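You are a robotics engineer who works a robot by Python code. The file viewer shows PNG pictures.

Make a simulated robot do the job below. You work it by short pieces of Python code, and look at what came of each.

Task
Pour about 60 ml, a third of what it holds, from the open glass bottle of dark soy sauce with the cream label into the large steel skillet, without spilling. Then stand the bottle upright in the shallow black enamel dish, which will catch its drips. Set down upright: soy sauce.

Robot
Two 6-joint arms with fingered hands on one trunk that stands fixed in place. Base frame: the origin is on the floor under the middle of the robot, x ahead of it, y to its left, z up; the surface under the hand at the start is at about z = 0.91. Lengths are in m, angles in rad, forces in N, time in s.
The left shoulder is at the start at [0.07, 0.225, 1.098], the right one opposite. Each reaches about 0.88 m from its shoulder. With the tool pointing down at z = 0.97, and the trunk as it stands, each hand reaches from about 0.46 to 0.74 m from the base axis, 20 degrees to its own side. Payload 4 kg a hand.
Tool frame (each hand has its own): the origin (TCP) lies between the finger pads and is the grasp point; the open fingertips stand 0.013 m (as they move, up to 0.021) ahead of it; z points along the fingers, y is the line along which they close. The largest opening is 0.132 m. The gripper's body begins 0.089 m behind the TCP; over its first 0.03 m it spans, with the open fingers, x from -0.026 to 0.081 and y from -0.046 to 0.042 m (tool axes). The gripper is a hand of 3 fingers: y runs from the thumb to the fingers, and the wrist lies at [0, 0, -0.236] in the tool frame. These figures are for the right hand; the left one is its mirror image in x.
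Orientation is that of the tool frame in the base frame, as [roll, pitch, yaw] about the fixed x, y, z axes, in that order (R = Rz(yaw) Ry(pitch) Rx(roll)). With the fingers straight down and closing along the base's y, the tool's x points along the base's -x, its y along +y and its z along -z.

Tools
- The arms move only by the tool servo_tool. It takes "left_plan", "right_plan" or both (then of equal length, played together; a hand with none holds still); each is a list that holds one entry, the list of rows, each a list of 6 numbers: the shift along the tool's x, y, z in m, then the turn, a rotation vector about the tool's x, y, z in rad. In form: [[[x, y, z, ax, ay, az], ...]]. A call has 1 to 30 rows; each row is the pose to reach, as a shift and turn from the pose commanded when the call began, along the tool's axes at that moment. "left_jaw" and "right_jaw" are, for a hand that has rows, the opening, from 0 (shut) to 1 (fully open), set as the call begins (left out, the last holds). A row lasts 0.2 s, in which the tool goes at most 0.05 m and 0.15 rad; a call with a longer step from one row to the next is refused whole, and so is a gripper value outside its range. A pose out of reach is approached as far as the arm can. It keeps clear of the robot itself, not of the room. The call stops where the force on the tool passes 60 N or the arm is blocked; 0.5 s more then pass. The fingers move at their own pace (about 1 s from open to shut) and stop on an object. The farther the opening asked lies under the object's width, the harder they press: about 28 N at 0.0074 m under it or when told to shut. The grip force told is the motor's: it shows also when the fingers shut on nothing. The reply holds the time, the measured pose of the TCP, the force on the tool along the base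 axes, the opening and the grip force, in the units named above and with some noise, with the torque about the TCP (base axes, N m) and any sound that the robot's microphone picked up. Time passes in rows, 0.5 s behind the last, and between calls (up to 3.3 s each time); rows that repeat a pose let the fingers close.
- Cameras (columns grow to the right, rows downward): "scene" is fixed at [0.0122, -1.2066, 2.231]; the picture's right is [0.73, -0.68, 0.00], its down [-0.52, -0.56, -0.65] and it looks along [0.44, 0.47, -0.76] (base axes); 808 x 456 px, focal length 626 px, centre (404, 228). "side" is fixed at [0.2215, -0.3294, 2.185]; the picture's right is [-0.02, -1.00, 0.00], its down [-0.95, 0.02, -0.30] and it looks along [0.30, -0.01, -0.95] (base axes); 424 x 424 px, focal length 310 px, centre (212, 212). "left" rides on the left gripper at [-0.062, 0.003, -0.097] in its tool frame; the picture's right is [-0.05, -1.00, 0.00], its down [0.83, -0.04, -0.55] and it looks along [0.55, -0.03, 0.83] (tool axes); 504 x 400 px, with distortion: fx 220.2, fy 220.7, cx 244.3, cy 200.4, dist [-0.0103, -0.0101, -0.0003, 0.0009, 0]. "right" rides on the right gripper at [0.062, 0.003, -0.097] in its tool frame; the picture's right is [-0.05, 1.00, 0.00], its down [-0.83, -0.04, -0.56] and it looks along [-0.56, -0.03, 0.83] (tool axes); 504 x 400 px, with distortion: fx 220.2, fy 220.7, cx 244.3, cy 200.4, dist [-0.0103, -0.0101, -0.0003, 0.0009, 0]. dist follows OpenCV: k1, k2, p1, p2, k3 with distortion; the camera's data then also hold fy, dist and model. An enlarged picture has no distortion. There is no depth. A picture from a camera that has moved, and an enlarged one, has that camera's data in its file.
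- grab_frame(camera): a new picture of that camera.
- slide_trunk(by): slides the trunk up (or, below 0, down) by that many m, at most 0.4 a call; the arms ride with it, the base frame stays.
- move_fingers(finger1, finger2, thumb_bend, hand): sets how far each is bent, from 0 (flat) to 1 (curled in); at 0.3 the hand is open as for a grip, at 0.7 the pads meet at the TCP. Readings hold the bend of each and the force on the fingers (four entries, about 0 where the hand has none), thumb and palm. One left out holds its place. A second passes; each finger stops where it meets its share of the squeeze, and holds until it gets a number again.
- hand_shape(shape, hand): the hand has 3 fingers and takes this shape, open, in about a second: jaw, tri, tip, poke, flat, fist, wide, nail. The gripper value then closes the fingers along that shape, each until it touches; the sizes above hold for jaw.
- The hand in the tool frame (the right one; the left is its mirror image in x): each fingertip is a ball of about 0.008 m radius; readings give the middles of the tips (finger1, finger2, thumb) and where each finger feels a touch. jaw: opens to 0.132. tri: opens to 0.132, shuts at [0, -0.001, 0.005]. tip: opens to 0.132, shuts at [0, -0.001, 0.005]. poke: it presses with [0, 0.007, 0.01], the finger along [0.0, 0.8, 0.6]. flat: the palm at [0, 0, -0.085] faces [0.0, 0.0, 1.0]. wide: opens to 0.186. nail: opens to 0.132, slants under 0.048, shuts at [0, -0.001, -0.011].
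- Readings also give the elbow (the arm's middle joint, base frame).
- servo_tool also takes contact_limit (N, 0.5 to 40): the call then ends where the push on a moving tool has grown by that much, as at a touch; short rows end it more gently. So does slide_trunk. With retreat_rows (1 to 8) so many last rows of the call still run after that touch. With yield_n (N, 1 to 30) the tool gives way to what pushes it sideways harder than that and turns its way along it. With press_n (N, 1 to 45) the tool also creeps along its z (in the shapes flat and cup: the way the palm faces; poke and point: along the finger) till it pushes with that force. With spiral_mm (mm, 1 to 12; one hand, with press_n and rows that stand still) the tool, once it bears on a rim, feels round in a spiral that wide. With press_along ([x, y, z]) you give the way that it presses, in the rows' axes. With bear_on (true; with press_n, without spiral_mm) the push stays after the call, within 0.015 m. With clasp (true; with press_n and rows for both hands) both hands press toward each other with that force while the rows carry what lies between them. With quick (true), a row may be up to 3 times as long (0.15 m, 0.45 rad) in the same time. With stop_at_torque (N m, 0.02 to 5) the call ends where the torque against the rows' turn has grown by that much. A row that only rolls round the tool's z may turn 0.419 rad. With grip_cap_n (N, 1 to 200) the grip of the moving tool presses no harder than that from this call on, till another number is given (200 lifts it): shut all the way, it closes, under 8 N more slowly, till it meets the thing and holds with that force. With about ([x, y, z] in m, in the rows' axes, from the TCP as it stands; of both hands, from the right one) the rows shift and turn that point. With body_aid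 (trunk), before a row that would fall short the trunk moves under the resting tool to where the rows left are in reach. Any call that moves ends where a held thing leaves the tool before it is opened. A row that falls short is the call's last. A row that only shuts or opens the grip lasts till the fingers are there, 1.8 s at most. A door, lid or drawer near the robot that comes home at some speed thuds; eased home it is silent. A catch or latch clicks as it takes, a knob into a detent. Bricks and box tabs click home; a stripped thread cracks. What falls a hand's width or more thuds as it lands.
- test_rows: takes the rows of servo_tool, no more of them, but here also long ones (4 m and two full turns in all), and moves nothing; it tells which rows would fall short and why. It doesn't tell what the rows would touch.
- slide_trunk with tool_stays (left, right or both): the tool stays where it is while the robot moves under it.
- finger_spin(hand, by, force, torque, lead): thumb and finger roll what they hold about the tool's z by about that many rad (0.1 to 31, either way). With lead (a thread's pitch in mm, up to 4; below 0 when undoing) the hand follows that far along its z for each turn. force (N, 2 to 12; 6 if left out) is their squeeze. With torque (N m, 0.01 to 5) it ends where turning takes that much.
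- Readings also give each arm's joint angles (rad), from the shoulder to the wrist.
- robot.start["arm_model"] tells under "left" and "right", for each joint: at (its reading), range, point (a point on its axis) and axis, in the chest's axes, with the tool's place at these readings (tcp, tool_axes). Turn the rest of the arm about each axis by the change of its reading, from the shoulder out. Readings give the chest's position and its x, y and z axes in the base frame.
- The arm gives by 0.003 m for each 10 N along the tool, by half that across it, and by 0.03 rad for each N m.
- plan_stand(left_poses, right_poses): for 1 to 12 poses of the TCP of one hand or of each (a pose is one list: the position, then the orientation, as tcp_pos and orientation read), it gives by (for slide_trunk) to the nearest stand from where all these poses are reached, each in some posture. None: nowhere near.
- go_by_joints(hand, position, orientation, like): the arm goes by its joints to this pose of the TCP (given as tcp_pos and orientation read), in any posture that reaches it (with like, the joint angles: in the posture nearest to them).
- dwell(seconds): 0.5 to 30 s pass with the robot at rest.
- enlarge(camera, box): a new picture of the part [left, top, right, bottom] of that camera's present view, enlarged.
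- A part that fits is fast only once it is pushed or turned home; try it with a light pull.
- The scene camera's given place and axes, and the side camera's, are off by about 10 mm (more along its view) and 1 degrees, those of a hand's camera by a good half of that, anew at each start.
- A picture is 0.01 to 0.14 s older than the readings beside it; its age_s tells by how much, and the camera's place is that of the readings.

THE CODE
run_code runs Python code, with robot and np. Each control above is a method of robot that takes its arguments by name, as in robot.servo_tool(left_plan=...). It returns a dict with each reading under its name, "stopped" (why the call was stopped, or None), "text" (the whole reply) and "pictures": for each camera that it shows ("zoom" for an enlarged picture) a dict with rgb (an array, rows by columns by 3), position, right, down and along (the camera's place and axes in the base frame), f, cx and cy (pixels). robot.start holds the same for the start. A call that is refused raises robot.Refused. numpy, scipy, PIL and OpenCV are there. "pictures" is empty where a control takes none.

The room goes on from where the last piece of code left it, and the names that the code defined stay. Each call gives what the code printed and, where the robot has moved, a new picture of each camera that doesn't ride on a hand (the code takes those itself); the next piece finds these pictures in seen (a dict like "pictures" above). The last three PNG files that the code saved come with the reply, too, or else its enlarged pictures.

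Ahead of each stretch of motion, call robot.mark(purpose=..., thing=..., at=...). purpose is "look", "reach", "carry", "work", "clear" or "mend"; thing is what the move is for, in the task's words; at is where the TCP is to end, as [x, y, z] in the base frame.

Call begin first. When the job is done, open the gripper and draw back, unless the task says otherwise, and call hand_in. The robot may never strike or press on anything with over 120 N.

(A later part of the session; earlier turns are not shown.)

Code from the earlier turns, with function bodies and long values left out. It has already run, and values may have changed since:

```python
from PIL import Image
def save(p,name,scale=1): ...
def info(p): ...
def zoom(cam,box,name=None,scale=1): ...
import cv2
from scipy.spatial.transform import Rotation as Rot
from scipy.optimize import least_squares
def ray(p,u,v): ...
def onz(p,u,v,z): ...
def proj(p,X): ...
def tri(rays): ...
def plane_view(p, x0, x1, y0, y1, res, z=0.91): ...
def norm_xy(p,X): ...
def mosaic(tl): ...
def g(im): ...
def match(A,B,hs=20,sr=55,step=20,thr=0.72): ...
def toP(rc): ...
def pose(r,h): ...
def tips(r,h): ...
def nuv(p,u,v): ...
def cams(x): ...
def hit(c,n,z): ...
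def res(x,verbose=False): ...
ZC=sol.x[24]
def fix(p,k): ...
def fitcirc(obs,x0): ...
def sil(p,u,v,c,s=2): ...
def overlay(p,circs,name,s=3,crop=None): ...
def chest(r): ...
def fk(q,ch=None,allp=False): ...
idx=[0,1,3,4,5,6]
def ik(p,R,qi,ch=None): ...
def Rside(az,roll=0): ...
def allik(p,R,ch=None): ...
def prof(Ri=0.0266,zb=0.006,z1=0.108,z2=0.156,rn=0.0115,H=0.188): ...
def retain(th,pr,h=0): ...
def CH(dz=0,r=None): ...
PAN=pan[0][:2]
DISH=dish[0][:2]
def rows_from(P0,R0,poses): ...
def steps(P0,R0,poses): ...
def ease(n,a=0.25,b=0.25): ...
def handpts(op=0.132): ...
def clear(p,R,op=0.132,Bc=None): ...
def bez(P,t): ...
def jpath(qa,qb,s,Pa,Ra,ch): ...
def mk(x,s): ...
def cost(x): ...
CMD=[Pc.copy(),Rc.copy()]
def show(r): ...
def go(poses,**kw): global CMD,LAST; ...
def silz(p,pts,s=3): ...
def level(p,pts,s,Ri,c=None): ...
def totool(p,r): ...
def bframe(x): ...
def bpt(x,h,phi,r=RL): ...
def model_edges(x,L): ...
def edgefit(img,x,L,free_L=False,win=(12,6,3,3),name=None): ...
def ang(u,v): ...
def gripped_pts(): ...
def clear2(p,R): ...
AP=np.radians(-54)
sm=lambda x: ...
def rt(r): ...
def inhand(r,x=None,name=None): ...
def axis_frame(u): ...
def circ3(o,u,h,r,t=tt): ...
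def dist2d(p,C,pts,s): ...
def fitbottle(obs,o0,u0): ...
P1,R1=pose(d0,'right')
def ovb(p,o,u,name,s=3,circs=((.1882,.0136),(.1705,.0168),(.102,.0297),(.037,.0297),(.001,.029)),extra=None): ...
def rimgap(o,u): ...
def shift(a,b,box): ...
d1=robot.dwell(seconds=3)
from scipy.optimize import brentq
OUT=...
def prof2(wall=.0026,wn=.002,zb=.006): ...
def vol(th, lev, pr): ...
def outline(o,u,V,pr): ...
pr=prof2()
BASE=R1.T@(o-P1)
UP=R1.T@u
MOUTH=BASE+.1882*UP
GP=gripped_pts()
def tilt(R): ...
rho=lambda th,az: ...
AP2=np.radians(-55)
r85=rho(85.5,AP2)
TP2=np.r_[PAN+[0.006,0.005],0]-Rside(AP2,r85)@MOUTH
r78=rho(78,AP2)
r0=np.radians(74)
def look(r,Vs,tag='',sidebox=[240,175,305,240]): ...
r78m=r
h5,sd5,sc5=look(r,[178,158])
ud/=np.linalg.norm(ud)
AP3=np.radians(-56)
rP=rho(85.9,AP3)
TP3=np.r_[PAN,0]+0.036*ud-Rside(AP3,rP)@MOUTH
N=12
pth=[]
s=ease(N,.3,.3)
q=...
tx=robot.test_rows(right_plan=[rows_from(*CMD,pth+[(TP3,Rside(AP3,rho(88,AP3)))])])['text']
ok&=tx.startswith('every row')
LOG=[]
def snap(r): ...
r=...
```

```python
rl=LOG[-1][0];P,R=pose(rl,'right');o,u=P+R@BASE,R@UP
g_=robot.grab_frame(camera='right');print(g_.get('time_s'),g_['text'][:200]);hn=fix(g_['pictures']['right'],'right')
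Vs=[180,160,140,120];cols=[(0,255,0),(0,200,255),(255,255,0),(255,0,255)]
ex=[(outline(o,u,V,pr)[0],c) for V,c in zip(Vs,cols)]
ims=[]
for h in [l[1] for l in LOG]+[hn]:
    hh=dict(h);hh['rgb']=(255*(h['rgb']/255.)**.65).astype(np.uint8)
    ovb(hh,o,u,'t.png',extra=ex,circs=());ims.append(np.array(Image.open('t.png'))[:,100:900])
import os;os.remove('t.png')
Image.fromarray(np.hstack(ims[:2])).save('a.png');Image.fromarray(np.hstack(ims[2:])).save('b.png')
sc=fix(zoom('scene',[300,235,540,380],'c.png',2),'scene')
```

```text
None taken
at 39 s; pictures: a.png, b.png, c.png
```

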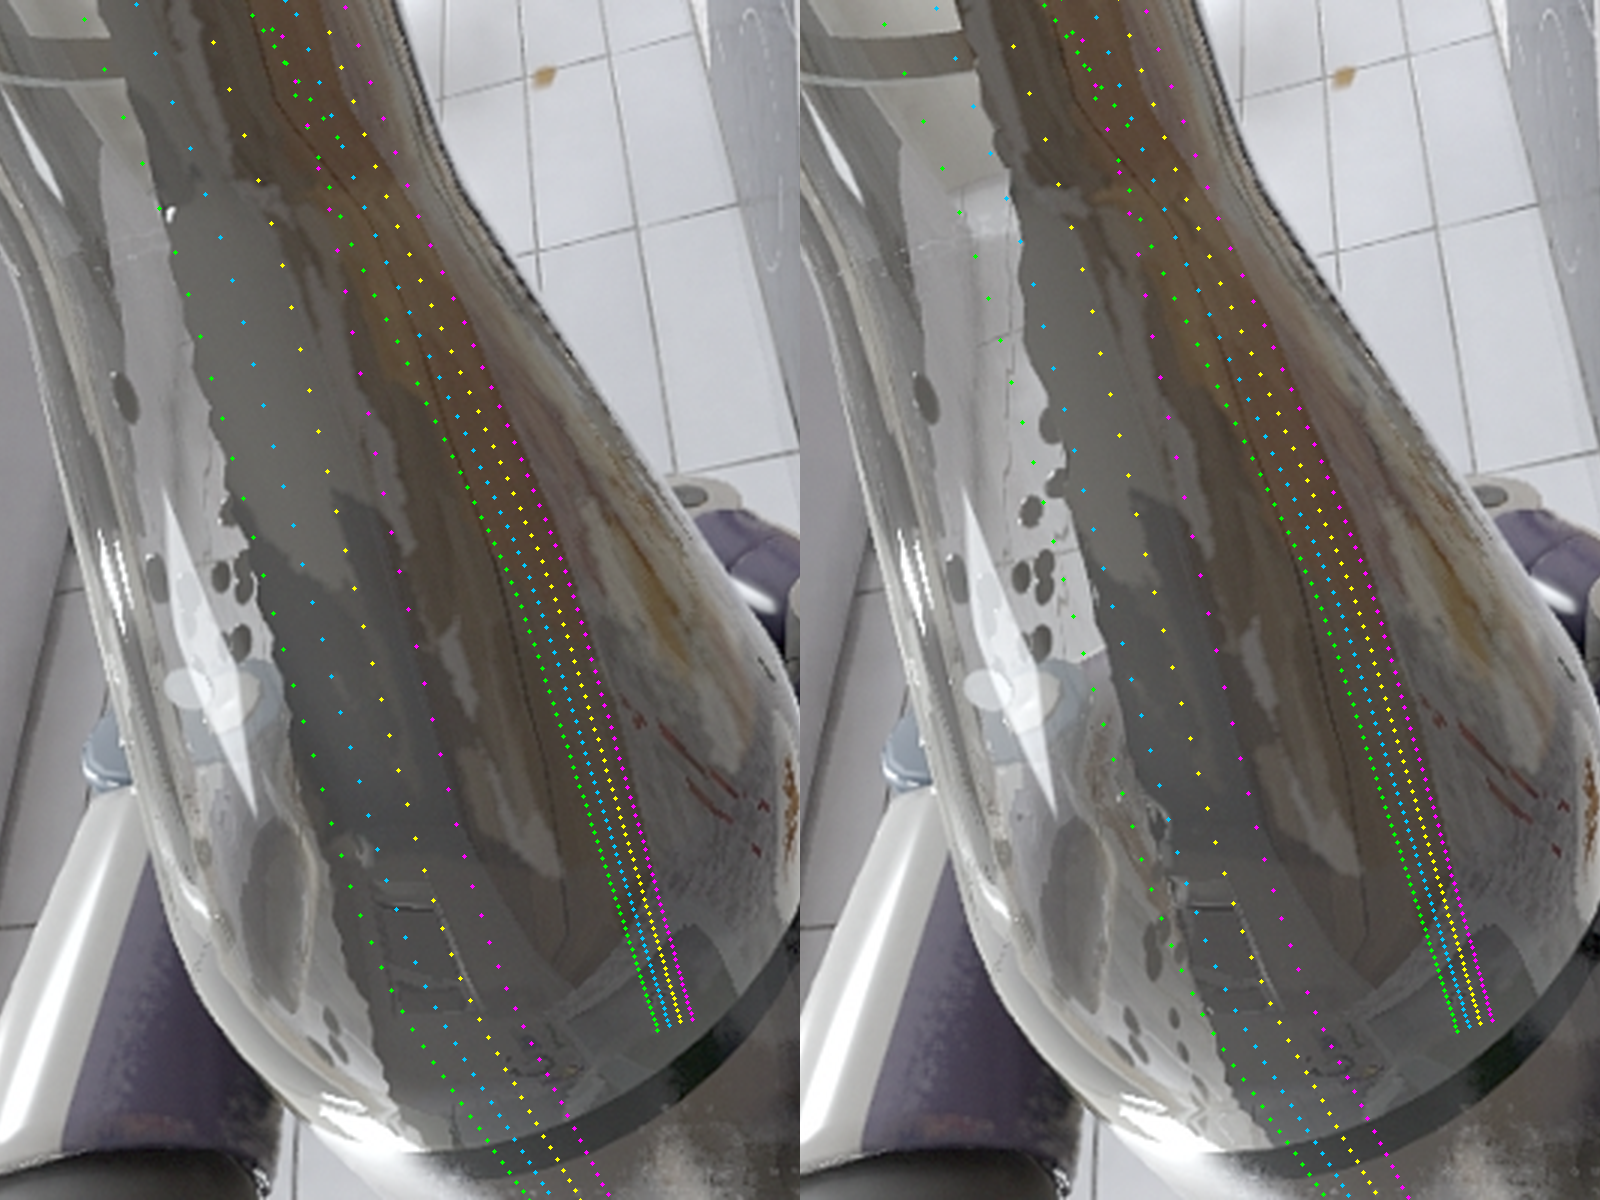

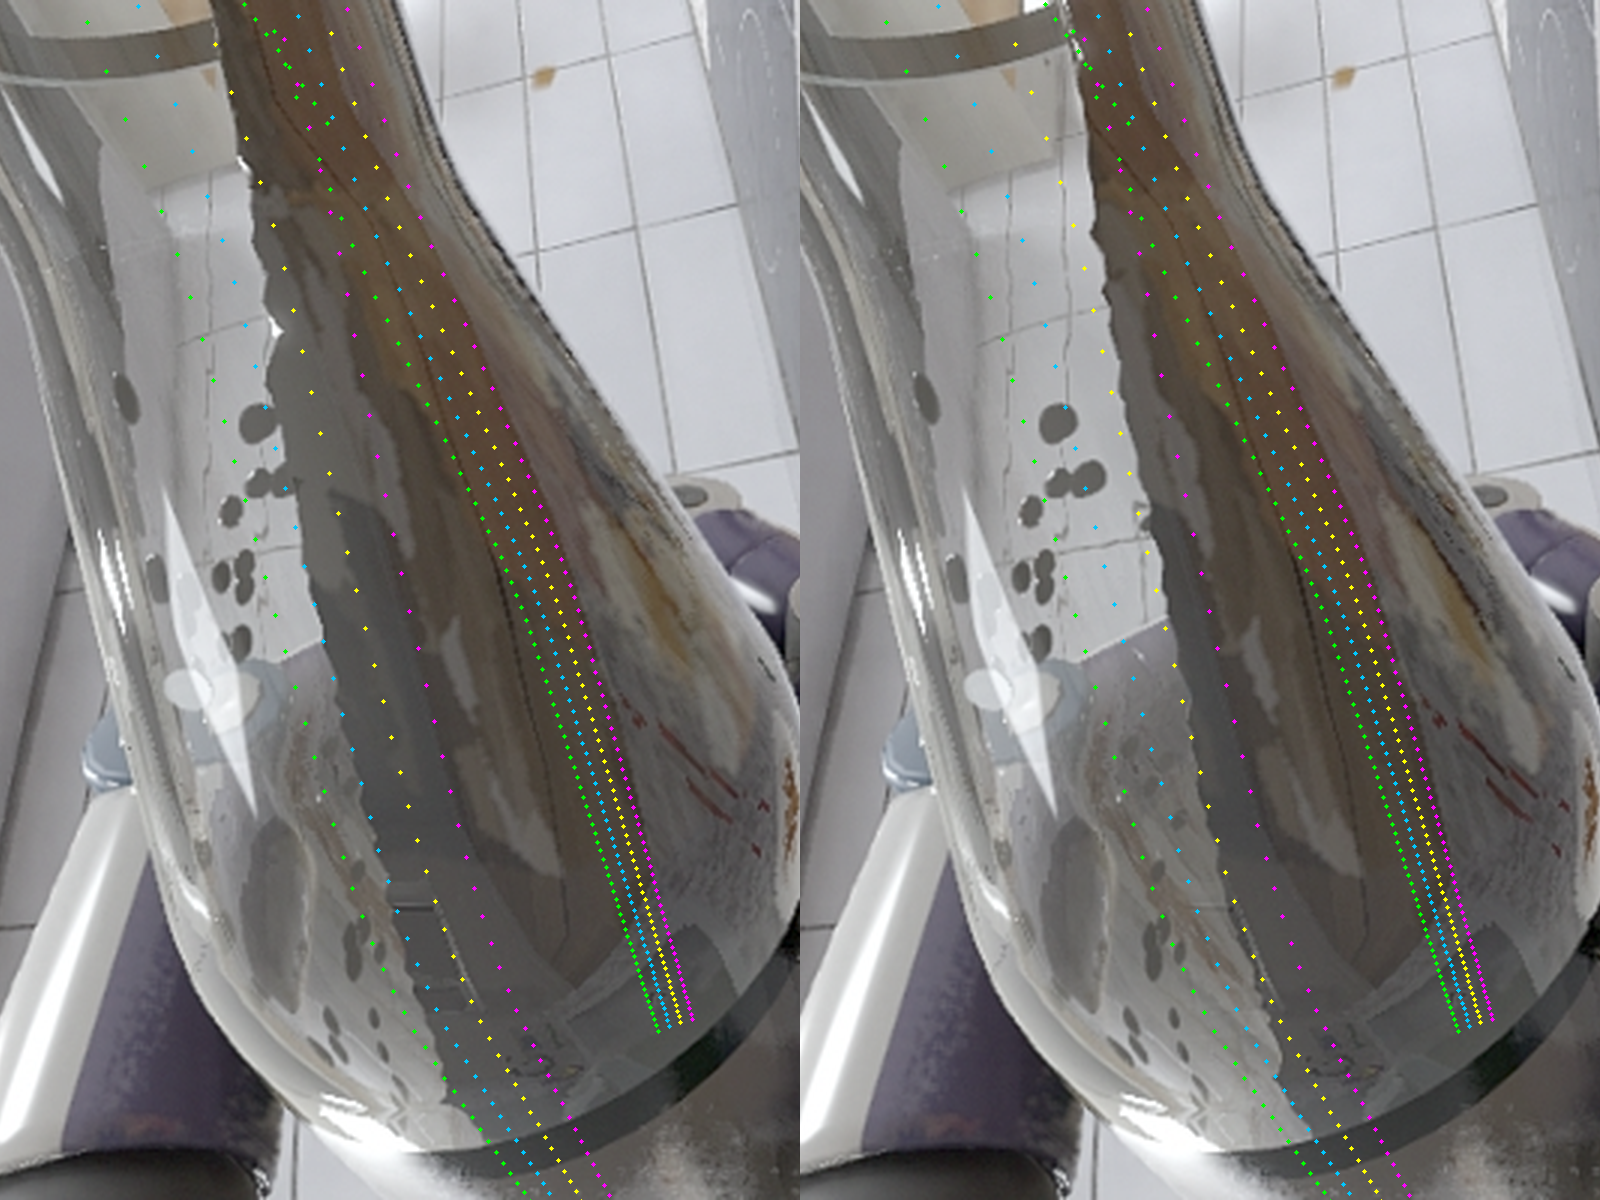

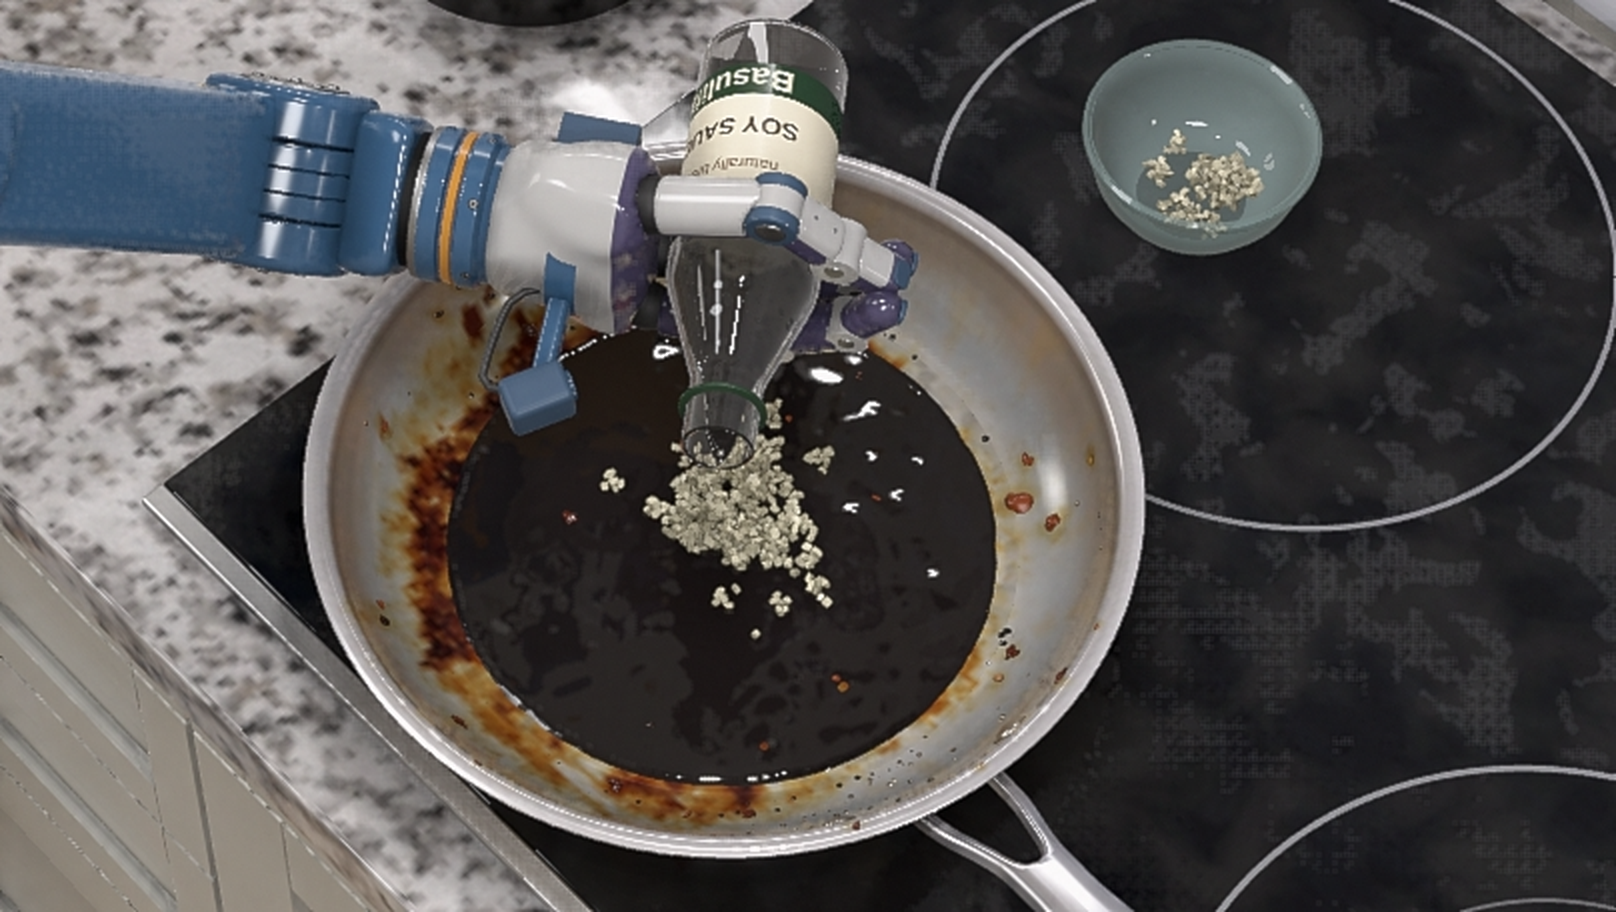

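```python
def edge_rows(h,rows,x0f,w=10,sign=-1):
    G_=cv2.GaussianBlur(cv2.cvtColor(h['rgb'],cv2.COLOR_RGB2GRAY).astype(np.float32),(0,0),.8);out=[]
    for v in rows:
        x0=int(x0f(v));seg=np.gradient(G_[v,x0-w:x0+w+1]);j=(sign*seg).argmax() if sign else np.abs(seg).argmax()
        d=0
        if 0<j<2*w: a,b,c=np.abs(seg[j-1:j+2]);d=.5*(a-c)/(a-2*b+c)
        out.append((x0-w+j+d,v))
    return np.array(out)
Lpts=np.array([(0,55),(40,125),(85,220),(115,285),(140,370),(170,500),(200,640),(235,780)])/3
Rpts=np.array([(487,0),(515,75),(545,160),(590,240),(660,340),(730,435),(790,520)])/3
Ls=edge_rows(h5,range(30,230,14),lambda v:np.interp(v,Lpts[:,1],Lpts[:,0]),4,0)
Rs=edge_rows(h5,range(5,165,12),lambda v:np.interp(v,Rpts[:,1],Rpts[:,0]),4,0)
Rs=np.r_[Rs,np.array([(850,610),(890,680),(910,760),(913,850)])/3-.33];Ls=np.r_[Ls,np.array([(255,870),(280,950),(320,1030)])/3-.33]
Tp=np.array([(540,1150),(620,1138),(700,1110),(780,1060),(850,990)])/3-.33
HT=totool(h5,r78m);hs=np.linspace(.06,.188,257)
def silres(o,u,pts):
    out=[]
    for a,b in pts:
        c,d=ray(HT,a,b);t=np.linspace(.005,.12,700);X=c+np.outer(t,d)-o;h=X@u;rr=np.linalg.norm(X-np.outer(h,u),axis=1)
        out.append((rr-OUT(np.clip(h,0,.188))).min()*1000)
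    return np.array(out)
def hitwall(cam,o,u,pts,rf):
    out=[]
    for a,b in pts:
        c,d=ray(cam,a,b);t=np.linspace(.003,.12,4000);X=c+np.outer(t,d)-o;h=X@u;f=np.linalg.norm(X-np.outer(h,u),axis=1)-rf(h)
        i=np.argmax(f<0);tt_=t[i-1]+(t[i]-t[i-1])*f[i-1]/(f[i-1]-f[i]);out.append(c+tt_*d-o)
    return np.array(out)
def f(x):
    o=BASE+x[:3];return np.r_[silres(o,UP,np.r_[Ls,Rs]),(hitwall(HT,o,UP,Tp,lambda h:.0296+0*h)@UP-.1025)*300,x*200]
so=least_squares(f,np.zeros(3),x_scale=.001,diff_step=None,loss='soft_l1',f_scale=.2);print(so.x,np.round(so.fun,2));DB=so.x
rin=lambda h:np.interp(h,pr[0],pr[1])
def volread(h,r,pts,DB_):
    P,R=pose(r,'right');u=R@UP;X=hitwall(HT,BASE+DB_,UP,pts,rin);lev=(X@R.T)[:,2];th=np.arccos(u[2])
    return np.round([vol(th,l,pr) for l in lev]).astype(int),np.round(X@UP,3)
hn2=fix(robot.grab_frame(camera='right')['pictures']['right'],'right')
E78=edge_rows(h5,range(110,201,15),lambda v:np.interp(v,[100,150,200],[170,164,162]),6)
Enow=edge_rows(hn2,range(80,201,15),lambda v:np.interp(v,[80,200],[131,155]),9)
E1=edge_rows(LOG[0][1],range(110,201,15),lambda v:np.interp(v,[110,200],[97,120]),7)
for D_ in (np.zeros(3),DB):
    print('78',*volread(h5,r78m,E78,D_));print('f1',*volread(0,LOG[0][0],E1,D_));print('now',*volread(hn2,rl,Enow,D_))
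    print('61',*volread(0,d1,np.array([(752,720),(738,800),(722,890),(706,980),(688,1070)])/3-.33,D_))
P,R=pose(rl,'right');o,u=P+R@BASE,R@UP
sd=fix(zoom('side',[250,175,315,240]),'side')
ovb(sd,o,u,'o1.png',extra=[(outline(o,u,V,pr)[0],c) for V,c in zip([140,120],[(255,255,0),(255,0,255)])],circs=((.1882,.0136),))
sd=fix(zoom('side',[270,200,315,245],'o2.png',3),'side')
```

```text
[-0.0011  0.0013 -0.0027] [-0.04 -1.04 -0.98 -0.09 -0.09 -0.57 -0.17  0.01  0.54  0.56 -0.31 -0.32
 -0.34 -0.33  1.02  0.29  0.49  0.71 -0.54 -0.56 -0.63  0.02 -0.03  0.04
  0.23  0.25  0.19  0.18  0.13 -0.07 -0.26 -0.49 -0.14  0.27 -0.09 -1.51
 -0.06 -0.04 -0.11 -0.14 -0.12 -0.21  0.26 -0.55]
78 [178 180 181 185 189 188 189] [0.148 0.146 0.143 0.141 0.139 0.137 0.134]
f1 [187 189 189 187 196 192 189] [0.151 0.149 0.146 0.144 0.142 0.139 0.137]
now [126 145 126 126 130 131 134 135 137] [0.153 0.152 0.149 0.146 0.144 0.142 0.14  0.137 0.135]
61 [178 178 177 176 173] [0.12  0.116 0.111 0.104 0.096]
78 [182 184 185 188 192 191 192] [0.149 0.147 0.145 0.143 0.141 0.139 0.137]
f1 [184 186 186 184 193 189 186] [0.153 0.15  0.148 0.146 0.144 0.141 0.139]
now [127 145 127 127 131 132 135 135 137] [0.155 0.153 0.15  0.148 0.146 0.144 0.142 0.139 0.137]
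61 [186 187 187 185 183] [0.123 0.119 0.115 0.109 0.102]
at 43 s; pictures: o1.png, o2.png
```

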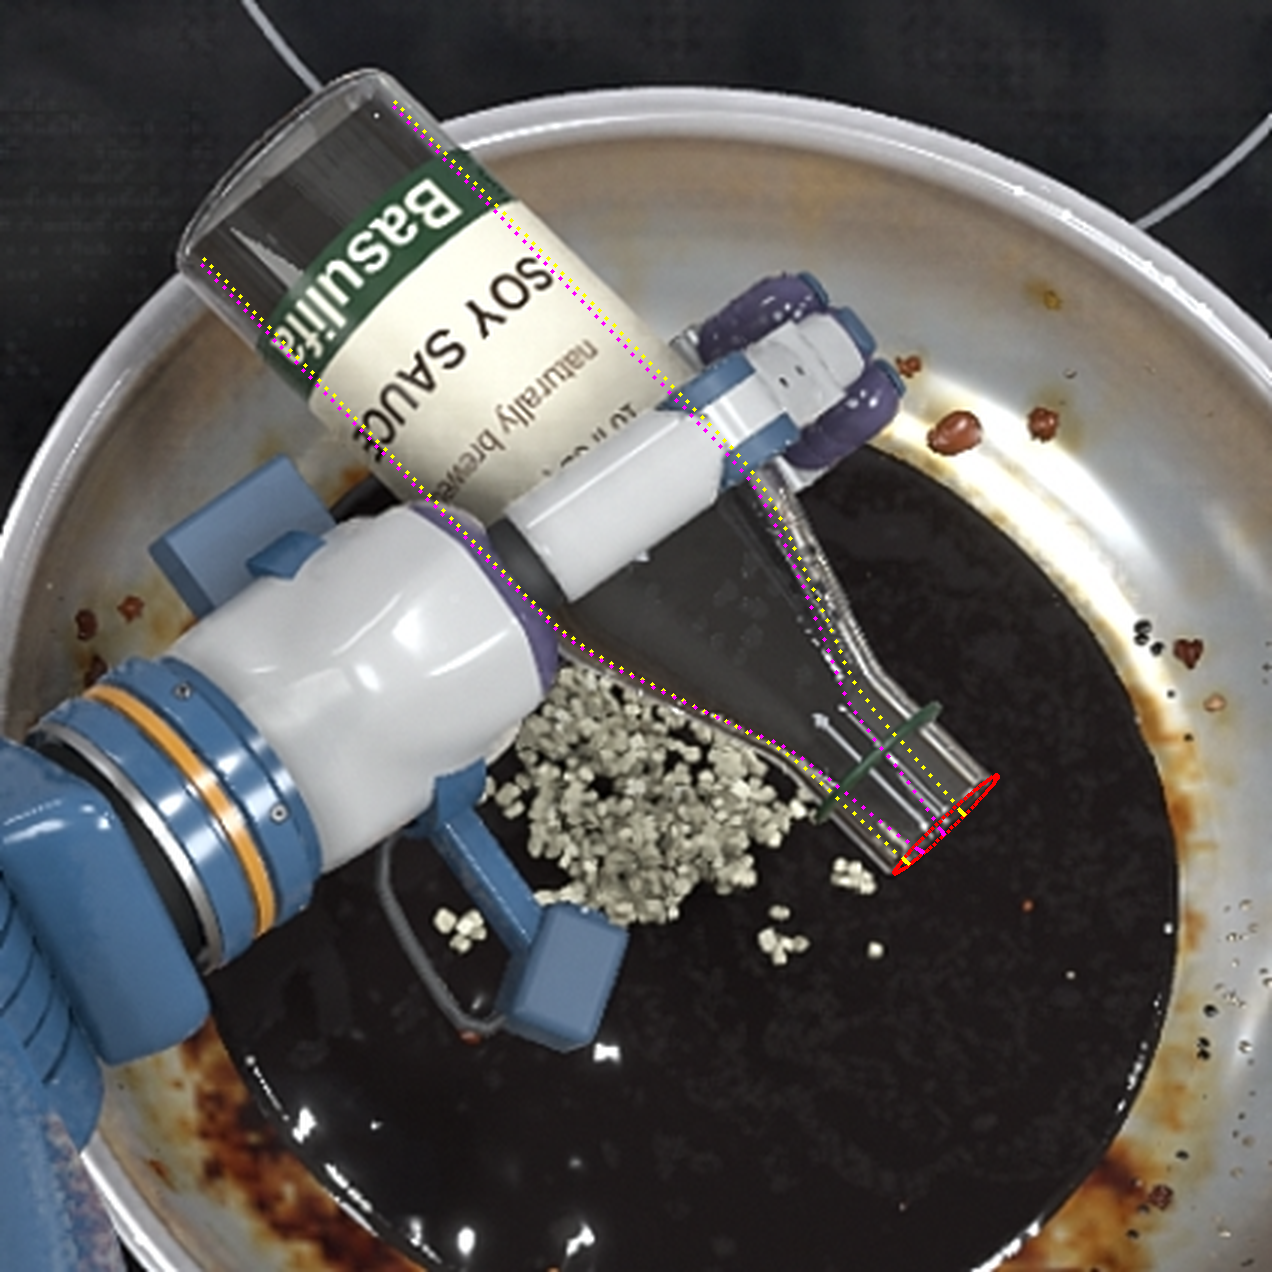

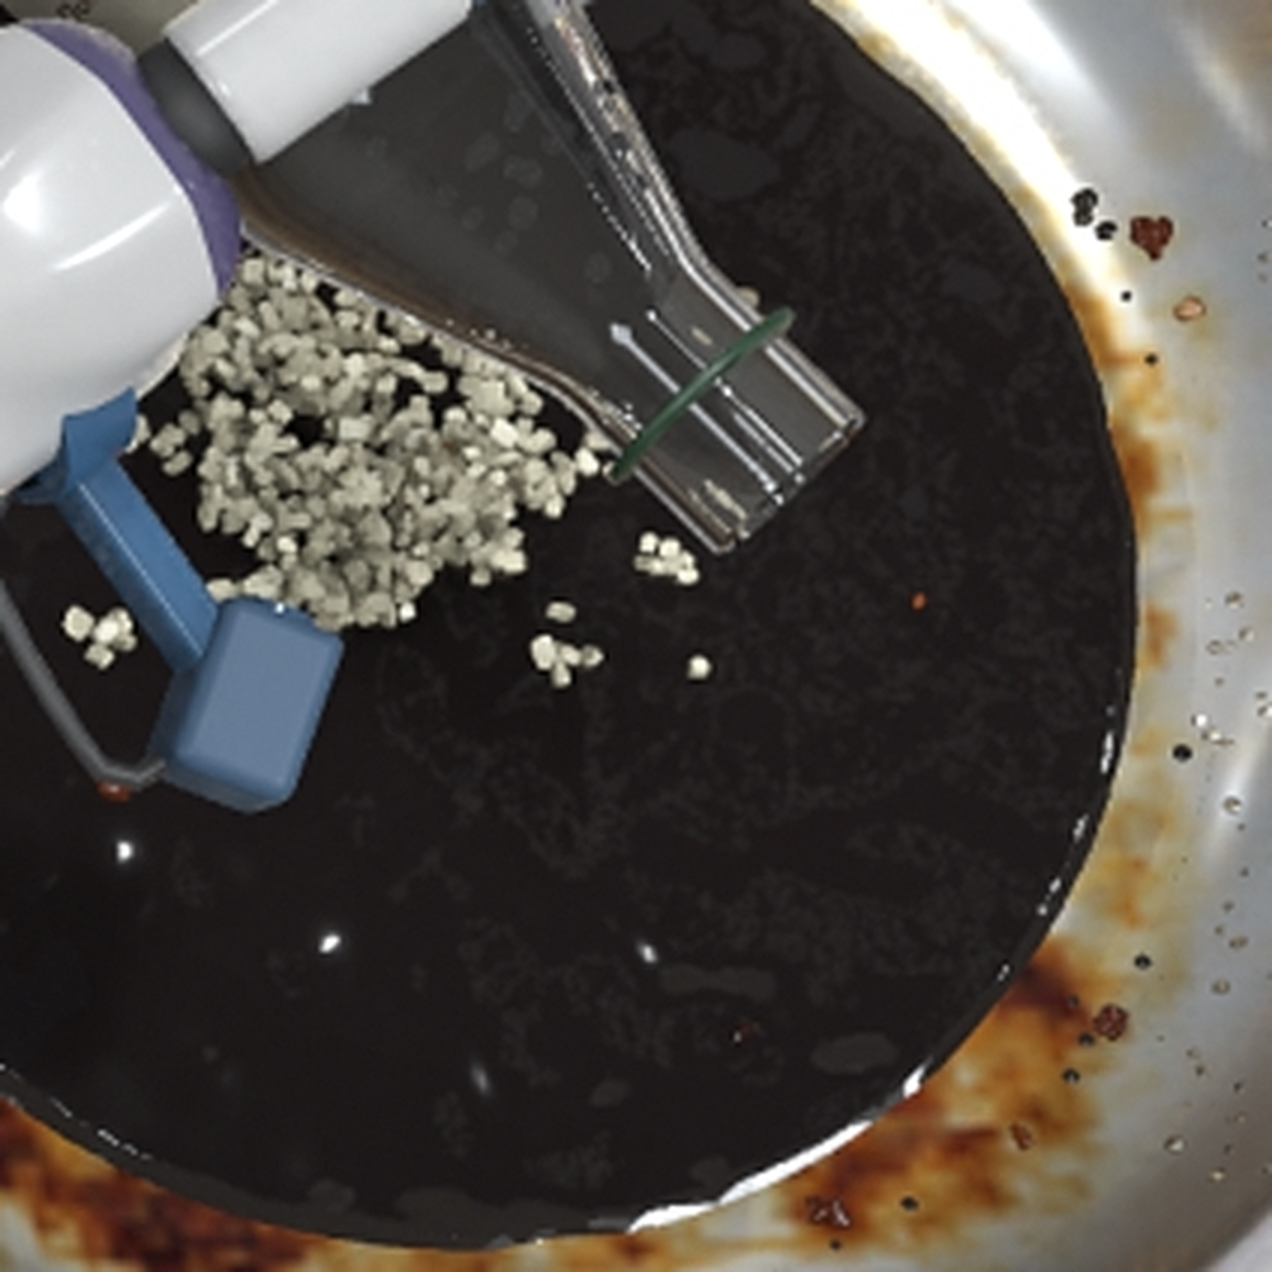

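```python
def align(a,b):
    ax=np.cross(a,b);n=np.linalg.norm(ax);return ax/n*np.arctan2(n,a@b) if n>1e-9 else np.zeros(3)
def Rup(az):
    R=Rside(az,np.arctan2(-UP[1],UP[0]));return Rot.from_rotvec(align(R@UP,np.array([0,0,1.]))).as_matrix()@R
ZD=ZC+0.004
def whisk(p,R):
    W=p+GP[:,:3]@R.T;a,b=np.array([.44,-.203,.921]),np.array([.722,-.187,.955]);t=np.linspace(0,1,40)
    C=a+np.outer(t,b-a);rr=np.interp(t,[0,.48,.86,1],[.011,.011,.04,.015])
    return (np.linalg.norm(W[:,None]-C,axis=2)-rr-GP[:,3:4]).min()
for az in (-18,-21,-24,-27,-30):
    R=Rup(np.radians(az));p=np.r_[DISH,ZD]-R@BASE
    zh_=R[:,2]*[1,1,0]
    print(az,np.round(p,3),[ (np.round(q[idx],2).tolist(),round(e,4)) for q,e in (ik(pp,R,[2.2,0,0,1.6,-2.7,-1.1,-1.6],CH()) for pp in (p,p+[0,0,.06],p-.12*zh_+[0,0,.05]))],np.round(clear2(p,R),3),round(whisk(p,R),3))
AD=np.radians(-25);RD=Rup(AD);PD=np.r_[DISH,ZD]-RD@BASE;PA=PD+[0,0,.055]
rT=rho(85.9+1.2,AP3);top=[(TP3,Rside(AP3,rP+(rT-rP)*t)) for t in (.5,1)]
rU=np.arctan2(-UP[1],UP[0]);cor=Rot.from_matrix(RD@Rside(AD,rU).T).as_rotvec()
N=28;sr=np.r_[ease(20,.08,.55),np.ones(8)];back=[]
for i in range(N):
    w=(i+1)/N;kx=sm((w-.18)/.82);ka=sm((w-.15)/.7)
    p=TP3+(PA-TP3)*kx;p[2]=TP3[2]+.072*sm((w-.03)/.42)+(PA[2]-TP3[2]-.072)*sm((w-.7)/.3)
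    back.append((p,Rot.from_rotvec(cor*ka).as_matrix()@Rside(AP3+(AD-AP3)*ka,rT+(rU-rT)*sr[i])))
print(steps(*top[-1],back));q=np.array(rl['right_joint angles'])
for p,R in back:
    q,e=ik(p,R,q,CH());print(np.round(p,3),round(tilt(R),1),np.round(q[idx],2),round(e,4),np.round(clear2(p,R),3),round(np.linalg.norm((p+R@MOUTH)[:2]-PAN),3))
print(robot.test_rows(right_plan=[rows_from(*CMD,top[-1:]+back+[(PD,RD)])])['text'])
```

```text
-18 [ 0.8   -0.369  1.017] [([2.16, 0.14, 1.53, -2.86, -1.08, -1.58], np.float64(0.0186)), ([2.3, 0.15, 1.57, -2.86, -0.98, -1.63], np.float64(0.0152)), ([2.49, 0.11, 2.07, -2.86, -1.29, -1.54], np.float64(0.0107))] [ 0.127  0.016 -0.003] 0.043
-21 [ 0.799 -0.372  1.017] [([2.16, 0.15, 1.53, -2.86, -1.09, -1.59], np.float64(0.0058)), ([2.3, 0.17, 1.57, -2.86, -1.0, -1.64], np.float64(0.0026)), ([2.48, 0.09, 2.06, -2.83, -1.3, -1.54], np.float64(0.0))] [ 0.126  0.016 -0.003] 0.035
-24 [ 0.798 -0.374  1.017] [([2.15, 0.14, 1.52, -2.82, -1.1, -1.61], np.float64(0.0)), ([2.29, 0.15, 1.56, -2.79, -1.01, -1.67], np.float64(0.0)), ([2.47, 0.02, 2.04, -2.72, -1.28, -1.53], np.float64(0.0))] [ 0.125  0.016 -0.003] 0.027
-27 [ 0.796 -0.376  1.017] [([2.14, 0.12, 1.51, -2.73, -1.11, -1.65], np.float64(0.0)), ([2.28, 0.12, 1.55, -2.71, -1.03, -1.71], np.float64(0.0)), ([2.46, -0.05, 2.02, -2.61, -1.26, -1.53], np.float64(0.0))] [ 0.124  0.016 -0.003] 0.019
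-30 [ 0.795 -0.379  1.017] [([2.14, 0.09, 1.49, -2.65, -1.11, -1.68], np.float64(0.0)), ([2.27, 0.1, 1.53, -2.62, -1.04, -1.75], np.float64(0.0)), ([2.45, -0.11, 1.98, -2.5, -1.24, -1.55], np.float64(0.0))] [ 0.123  0.016 -0.003] 0.011
(np.float64(0.02086442042774785), 0.10127294442447417)
[ 0.654 -0.66   1.027] 84.5 [ 2.35  0.73  1.56 -2.76 -1.16 -0.55] 0.0 [0.012 0.133 0.053] 0.036
[ 0.654 -0.66   1.029] 78.9 [ 2.36  0.73  1.56 -2.76 -1.16 -0.66] 0.0 [0.013 0.132 0.056] 0.034
[ 0.654 -0.66   1.033] 73.3 [ 2.37  0.74  1.56 -2.75 -1.16 -0.77] 0.0 [0.017 0.133 0.06 ] 0.031
[ 0.654 -0.66   1.04 ] 67.7 [ 2.39  0.74  1.57 -2.75 -1.16 -0.88] 0.0 [0.019 0.135 0.066] 0.028
[ 0.654 -0.66   1.048] 62.1 [ 2.41  0.75  1.57 -2.75 -1.15 -1.  ] 0.0 [0.024 0.138 0.066] 0.024
[ 0.655 -0.659  1.056] 56.5 [ 2.44  0.75  1.58 -2.76 -1.14 -1.11] 0.0 [0.03  0.141 0.068] 0.018
[ 0.657 -0.655  1.066] 51.0 [ 2.46  0.75  1.59 -2.77 -1.13 -1.23] 0.0 [0.034 0.142 0.07 ] 0.009
[ 0.66  -0.647  1.075] 45.5 [ 2.49  0.75  1.61 -2.78 -1.12 -1.33] 0.0 [0.036 0.141 0.073] 0.003
[ 0.665 -0.638  1.083] 39.9 [ 2.51  0.74  1.62 -2.79 -1.11 -1.43] 0.0 [0.037 0.139 0.076] 0.019
[ 0.671 -0.626  1.09 ] 34.4 [ 2.52  0.73  1.64 -2.8  -1.1  -1.52] 0.0 [0.037 0.134 0.078] 0.037
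[ 0.678 -0.613  1.095] 29.0 [ 2.53  0.71  1.65 -2.81 -1.09 -1.6 ] 0.0 [0.036 0.128 0.08 ] 0.057
[ 0.685 -0.598  1.098] 23.8 [ 2.53  0.69  1.67 -2.83 -1.08 -1.67] 0.0 [0.033 0.12  0.081] 0.079
[ 0.694 -0.581  1.099] 18.9 [ 2.52  0.66  1.68 -2.85 -1.07 -1.72] 0.0 [0.028 0.11  0.08 ] 0.102
[ 0.702 -0.564  1.099] 14.5 [ 2.51  0.62  1.69 -2.86 -1.06 -1.76] 0.0004 [0.024 0.099 0.079] 0.126
[ 0.711 -0.546  1.099] 10.5 [ 2.5   0.58  1.69 -2.86 -1.06 -1.79] 0.0027 [0.022 0.087 0.079] 0.151
[ 0.721 -0.527  1.099] 7.1 [ 2.48  0.53  1.69 -2.86 -1.05 -1.81] 0.0047 [0.024 0.077 0.079] 0.174
[ 0.73  -0.509  1.099] 4.3 [ 2.47  0.48  1.69 -2.86 -1.04 -1.82] 0.0062 [0.032 0.067 0.079] 0.198
[ 0.739 -0.49   1.099] 2.3 [ 2.45  0.44  1.68 -2.86 -1.03 -1.82] 0.0071 [0.043 0.06  0.079] 0.22
[ 0.748 -0.472  1.099] 1.1 [ 2.43  0.39  1.67 -2.86 -1.03 -1.8 ] 0.0074 [0.057 0.055 0.08 ] 0.24
[ 0.757 -0.455  1.099] 0.5 [ 2.42  0.35  1.66 -2.86 -1.02 -1.78] 0.0069 [0.073 0.051 0.079] 0.259
[ 0.765 -0.438  1.097] 0.3 [ 2.4   0.31  1.65 -2.86 -1.02 -1.75] 0.0056 [0.089 0.045 0.077] 0.276
[ 0.773 -0.423  1.094] 0.1 [ 2.38  0.28  1.64 -2.86 -1.02 -1.72] 0.0035 [0.103 0.039 0.074] 0.292
[ 0.78  -0.41   1.089] 0.0 [ 2.35  0.25  1.62 -2.86 -1.02 -1.7 ] 0.0004 [0.117 0.035 0.069] 0.307
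[ 0.786 -0.398  1.085] 0.0 [ 2.33  0.21  1.6  -2.83 -1.02 -1.69] 0.0 [0.129 0.035 0.065] 0.32
[ 0.791 -0.388  1.08 ] 0.0 [ 2.31  0.18  1.59 -2.81 -1.02 -1.68] 0.0 [0.137 0.039 0.06 ] 0.331
[ 0.794 -0.381  1.076] 0.0 [ 2.29  0.16  1.57 -2.79 -1.03 -1.68] 0.0 [0.141 0.043 0.056] 0.339
[ 0.796 -0.376  1.073] 0.0 [ 2.28  0.14  1.56 -2.77 -1.03 -1.68] 0.0 [0.144 0.046 0.053] 0.344
[ 0.797 -0.375  1.072] 0.0 [ 2.28  0.14  1.56 -2.77 -1.03 -1.68] 0.0 [0.145 0.047 0.052] 0.346
every row is in reach
right fingertips at the last pose, as now bent (base frame): [[0.797, -0.372, 1.031], [0.799, -0.373, 1.007], [0.797, -0.365, 1.02]]
at 47 s; pictures: scene, side
```

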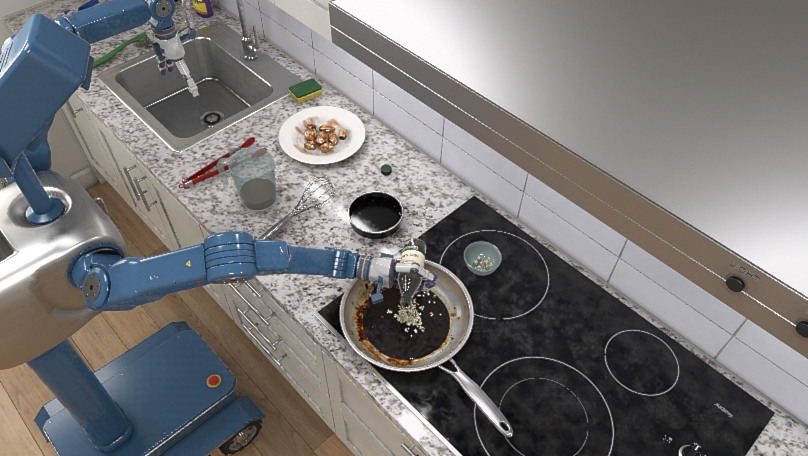

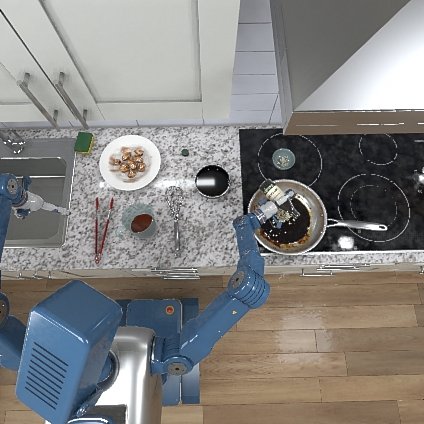

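```python
AD=np.radians(-26);RD=Rup(AD);PD=np.r_[DISH,ZD]-RD@BASE;PA=PD+[0,0,.055]
cor=Rot.from_matrix(RD@Rside(AD,rU).T).as_rotvec()
def mkback(rs):
    out=[]
    for i in range(N):
        w=(i+1)/N;kx=sm((w-.18)/.82);ka=kx**1.15
        p=TP3+(PA-TP3)*kx;p[2]=TP3[2]+.072*sm((w-.03)/.42)+(PA[2]-TP3[2]-.072)*sm((w-.7)/.3)
        out.append((p,Rot.from_rotvec(cor*sm((w-.15)/.7)).as_matrix()@Rside(AP3+(AD-AP3)*ka,rs+(rU-rs)*sr[i])))
    return out
backT,back0=mkback(rT),mkback(rP)
q=np.array(rl['right_joint angles']);J=[];E=[]
for p,R in backT:
    q,e=ik(p,R,q,CH());J.append(q[4]);E.append(e)
cl=np.min([clear2(p,R) for p,R in backT],0);print('J5 min',min(J),'err',max(E),'clear',cl,steps(*top[-1],backT))
assert max(E)<1e-3 and cl[0]>.01
rows_=range(140,201,10)
base78=np.median(volread(0,r78m,edge_rows(h5,rows_,lambda v:np.interp(v,[100,150,200],[170,164,162]),6),DB)[0])
def poured(r):
    h=robot.grab_frame(camera='right')['pictures']['right']
    v=volread(0,r,edge_rows(h,rows_,lambda v:np.interp(v,[80,200],[131,155]),11),DB)[0];print(r['time_s'],v,'poured',base78-np.median(v));return base78-np.median(v)
pv=poured(rl);bk=back0
if pv<57.5:
    r=go(top);bk=backT
    for k in range(3):
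        pv=poured(r)
        if pv>=58.5: break
        r=robot.dwell(seconds=0.5)
robot.mark(purpose='carry',thing='soy sauce bottle to the black enamel dish',at=[float(x) for x in PD])
r=go(bk);rt(r)
P,R=pose(r,'right');o,u=P+R@BASE,R@UP
sc=fix(zoom('scene',[315,130,465,240]),'scene');sd=fix(zoom('side',[180,140,250,210]),'side');h6=fix(robot.grab_frame(camera='right')['pictures']['right'],'right')
cc=((.1882,.0136),(.0383,.0295),(.0003,.0288))
ovb(sc,o,u,'o2.png',2,circs=cc);ovb(sd,o,u,'o1.png',3,circs=cc);save(h6,'o3.png',3)
```

```text
J5 min -2.7569461311718446 err 3.509873990838904e-08 clear [0.0117 0.0359 0.0521] (np.float64(0.02080512417545221), 0.09822047364323544)
32.2 [131 131 133 135 136 137 137] poured 57.0
t 51.0 stop None pos [0.6554, -0.6593, 1.0296] ori [-1.571, 0.168, -2.544] F [-0.4, 0.7, -4.4] M [-0.2, -0.05, -0.04] w 0.0085 gf 28.1 q [2.358, 0.735, 0.0, 1.564, -2.759, -1.164, -0.508]
err [0.0015 0.0011 0.0026] [ 0.0021 -0.0027  0.0042]
51.0 [137 137 137 141 141 142 143] poured 51.0
51.6 [132 131 134 134 133 134 134] poured 58.0
52.3 [124 127 131 130 132 133 133] poured 61.0
t 58.3 stop None pos [0.7953, -0.3727, 1.0724] ori [-1.185, -1.337, -2.396] F [0.2, 0.2, -3.7] M [-0.1, -0.18, 0.01] w 0.0081 gf 28.3 q [2.283, 0.129, 0.0, 1.566, -2.745, -1.037, -1.682]
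err [-0.0015  0.0029  0.0003] [ 0.0008 -0.0025  0.005 ]
time_s: 58.3
right_tcp_pos: [0.7953, -0.3727, 1.0724]
right_orientation: [-1.185, -1.337, -2.396]
right_ft_force: [0.2, 0.2, -3.7]
right_moment: [-0.1, -0.18, 0.01]
right_grip_width: 0.0081
right_finger_force: 28.3
right_shape: jaw
right_bend: [0.76, 0.74, 0.66]
right_finger forces: [2.3, 24.3, 0.0, 0.1, 27.9, 0.0]
right_fingertips: [[0.012, -0.0036, 0.0008], [-0.0114, 0.0003, 0.0011], [0.0001, -0.0082, -0.0019]]
right_touch: [[0.0097, 0.024, -0.0511], [-0.0131, 0.0276, -0.0542], [0.001, -0.0304, -0.0629]]
right_joint angles: [2.283, 0.129, 0.0, 1.566, -2.745, -1.037, -1.682]
right_elbow: [0.3323, -0.2661, 1.2837]
right joints allow a turn about the tool's z of: [4.712, -1.222]
at 59 s; pictures: scene, side, o2.png, o1.png, o3.png
```

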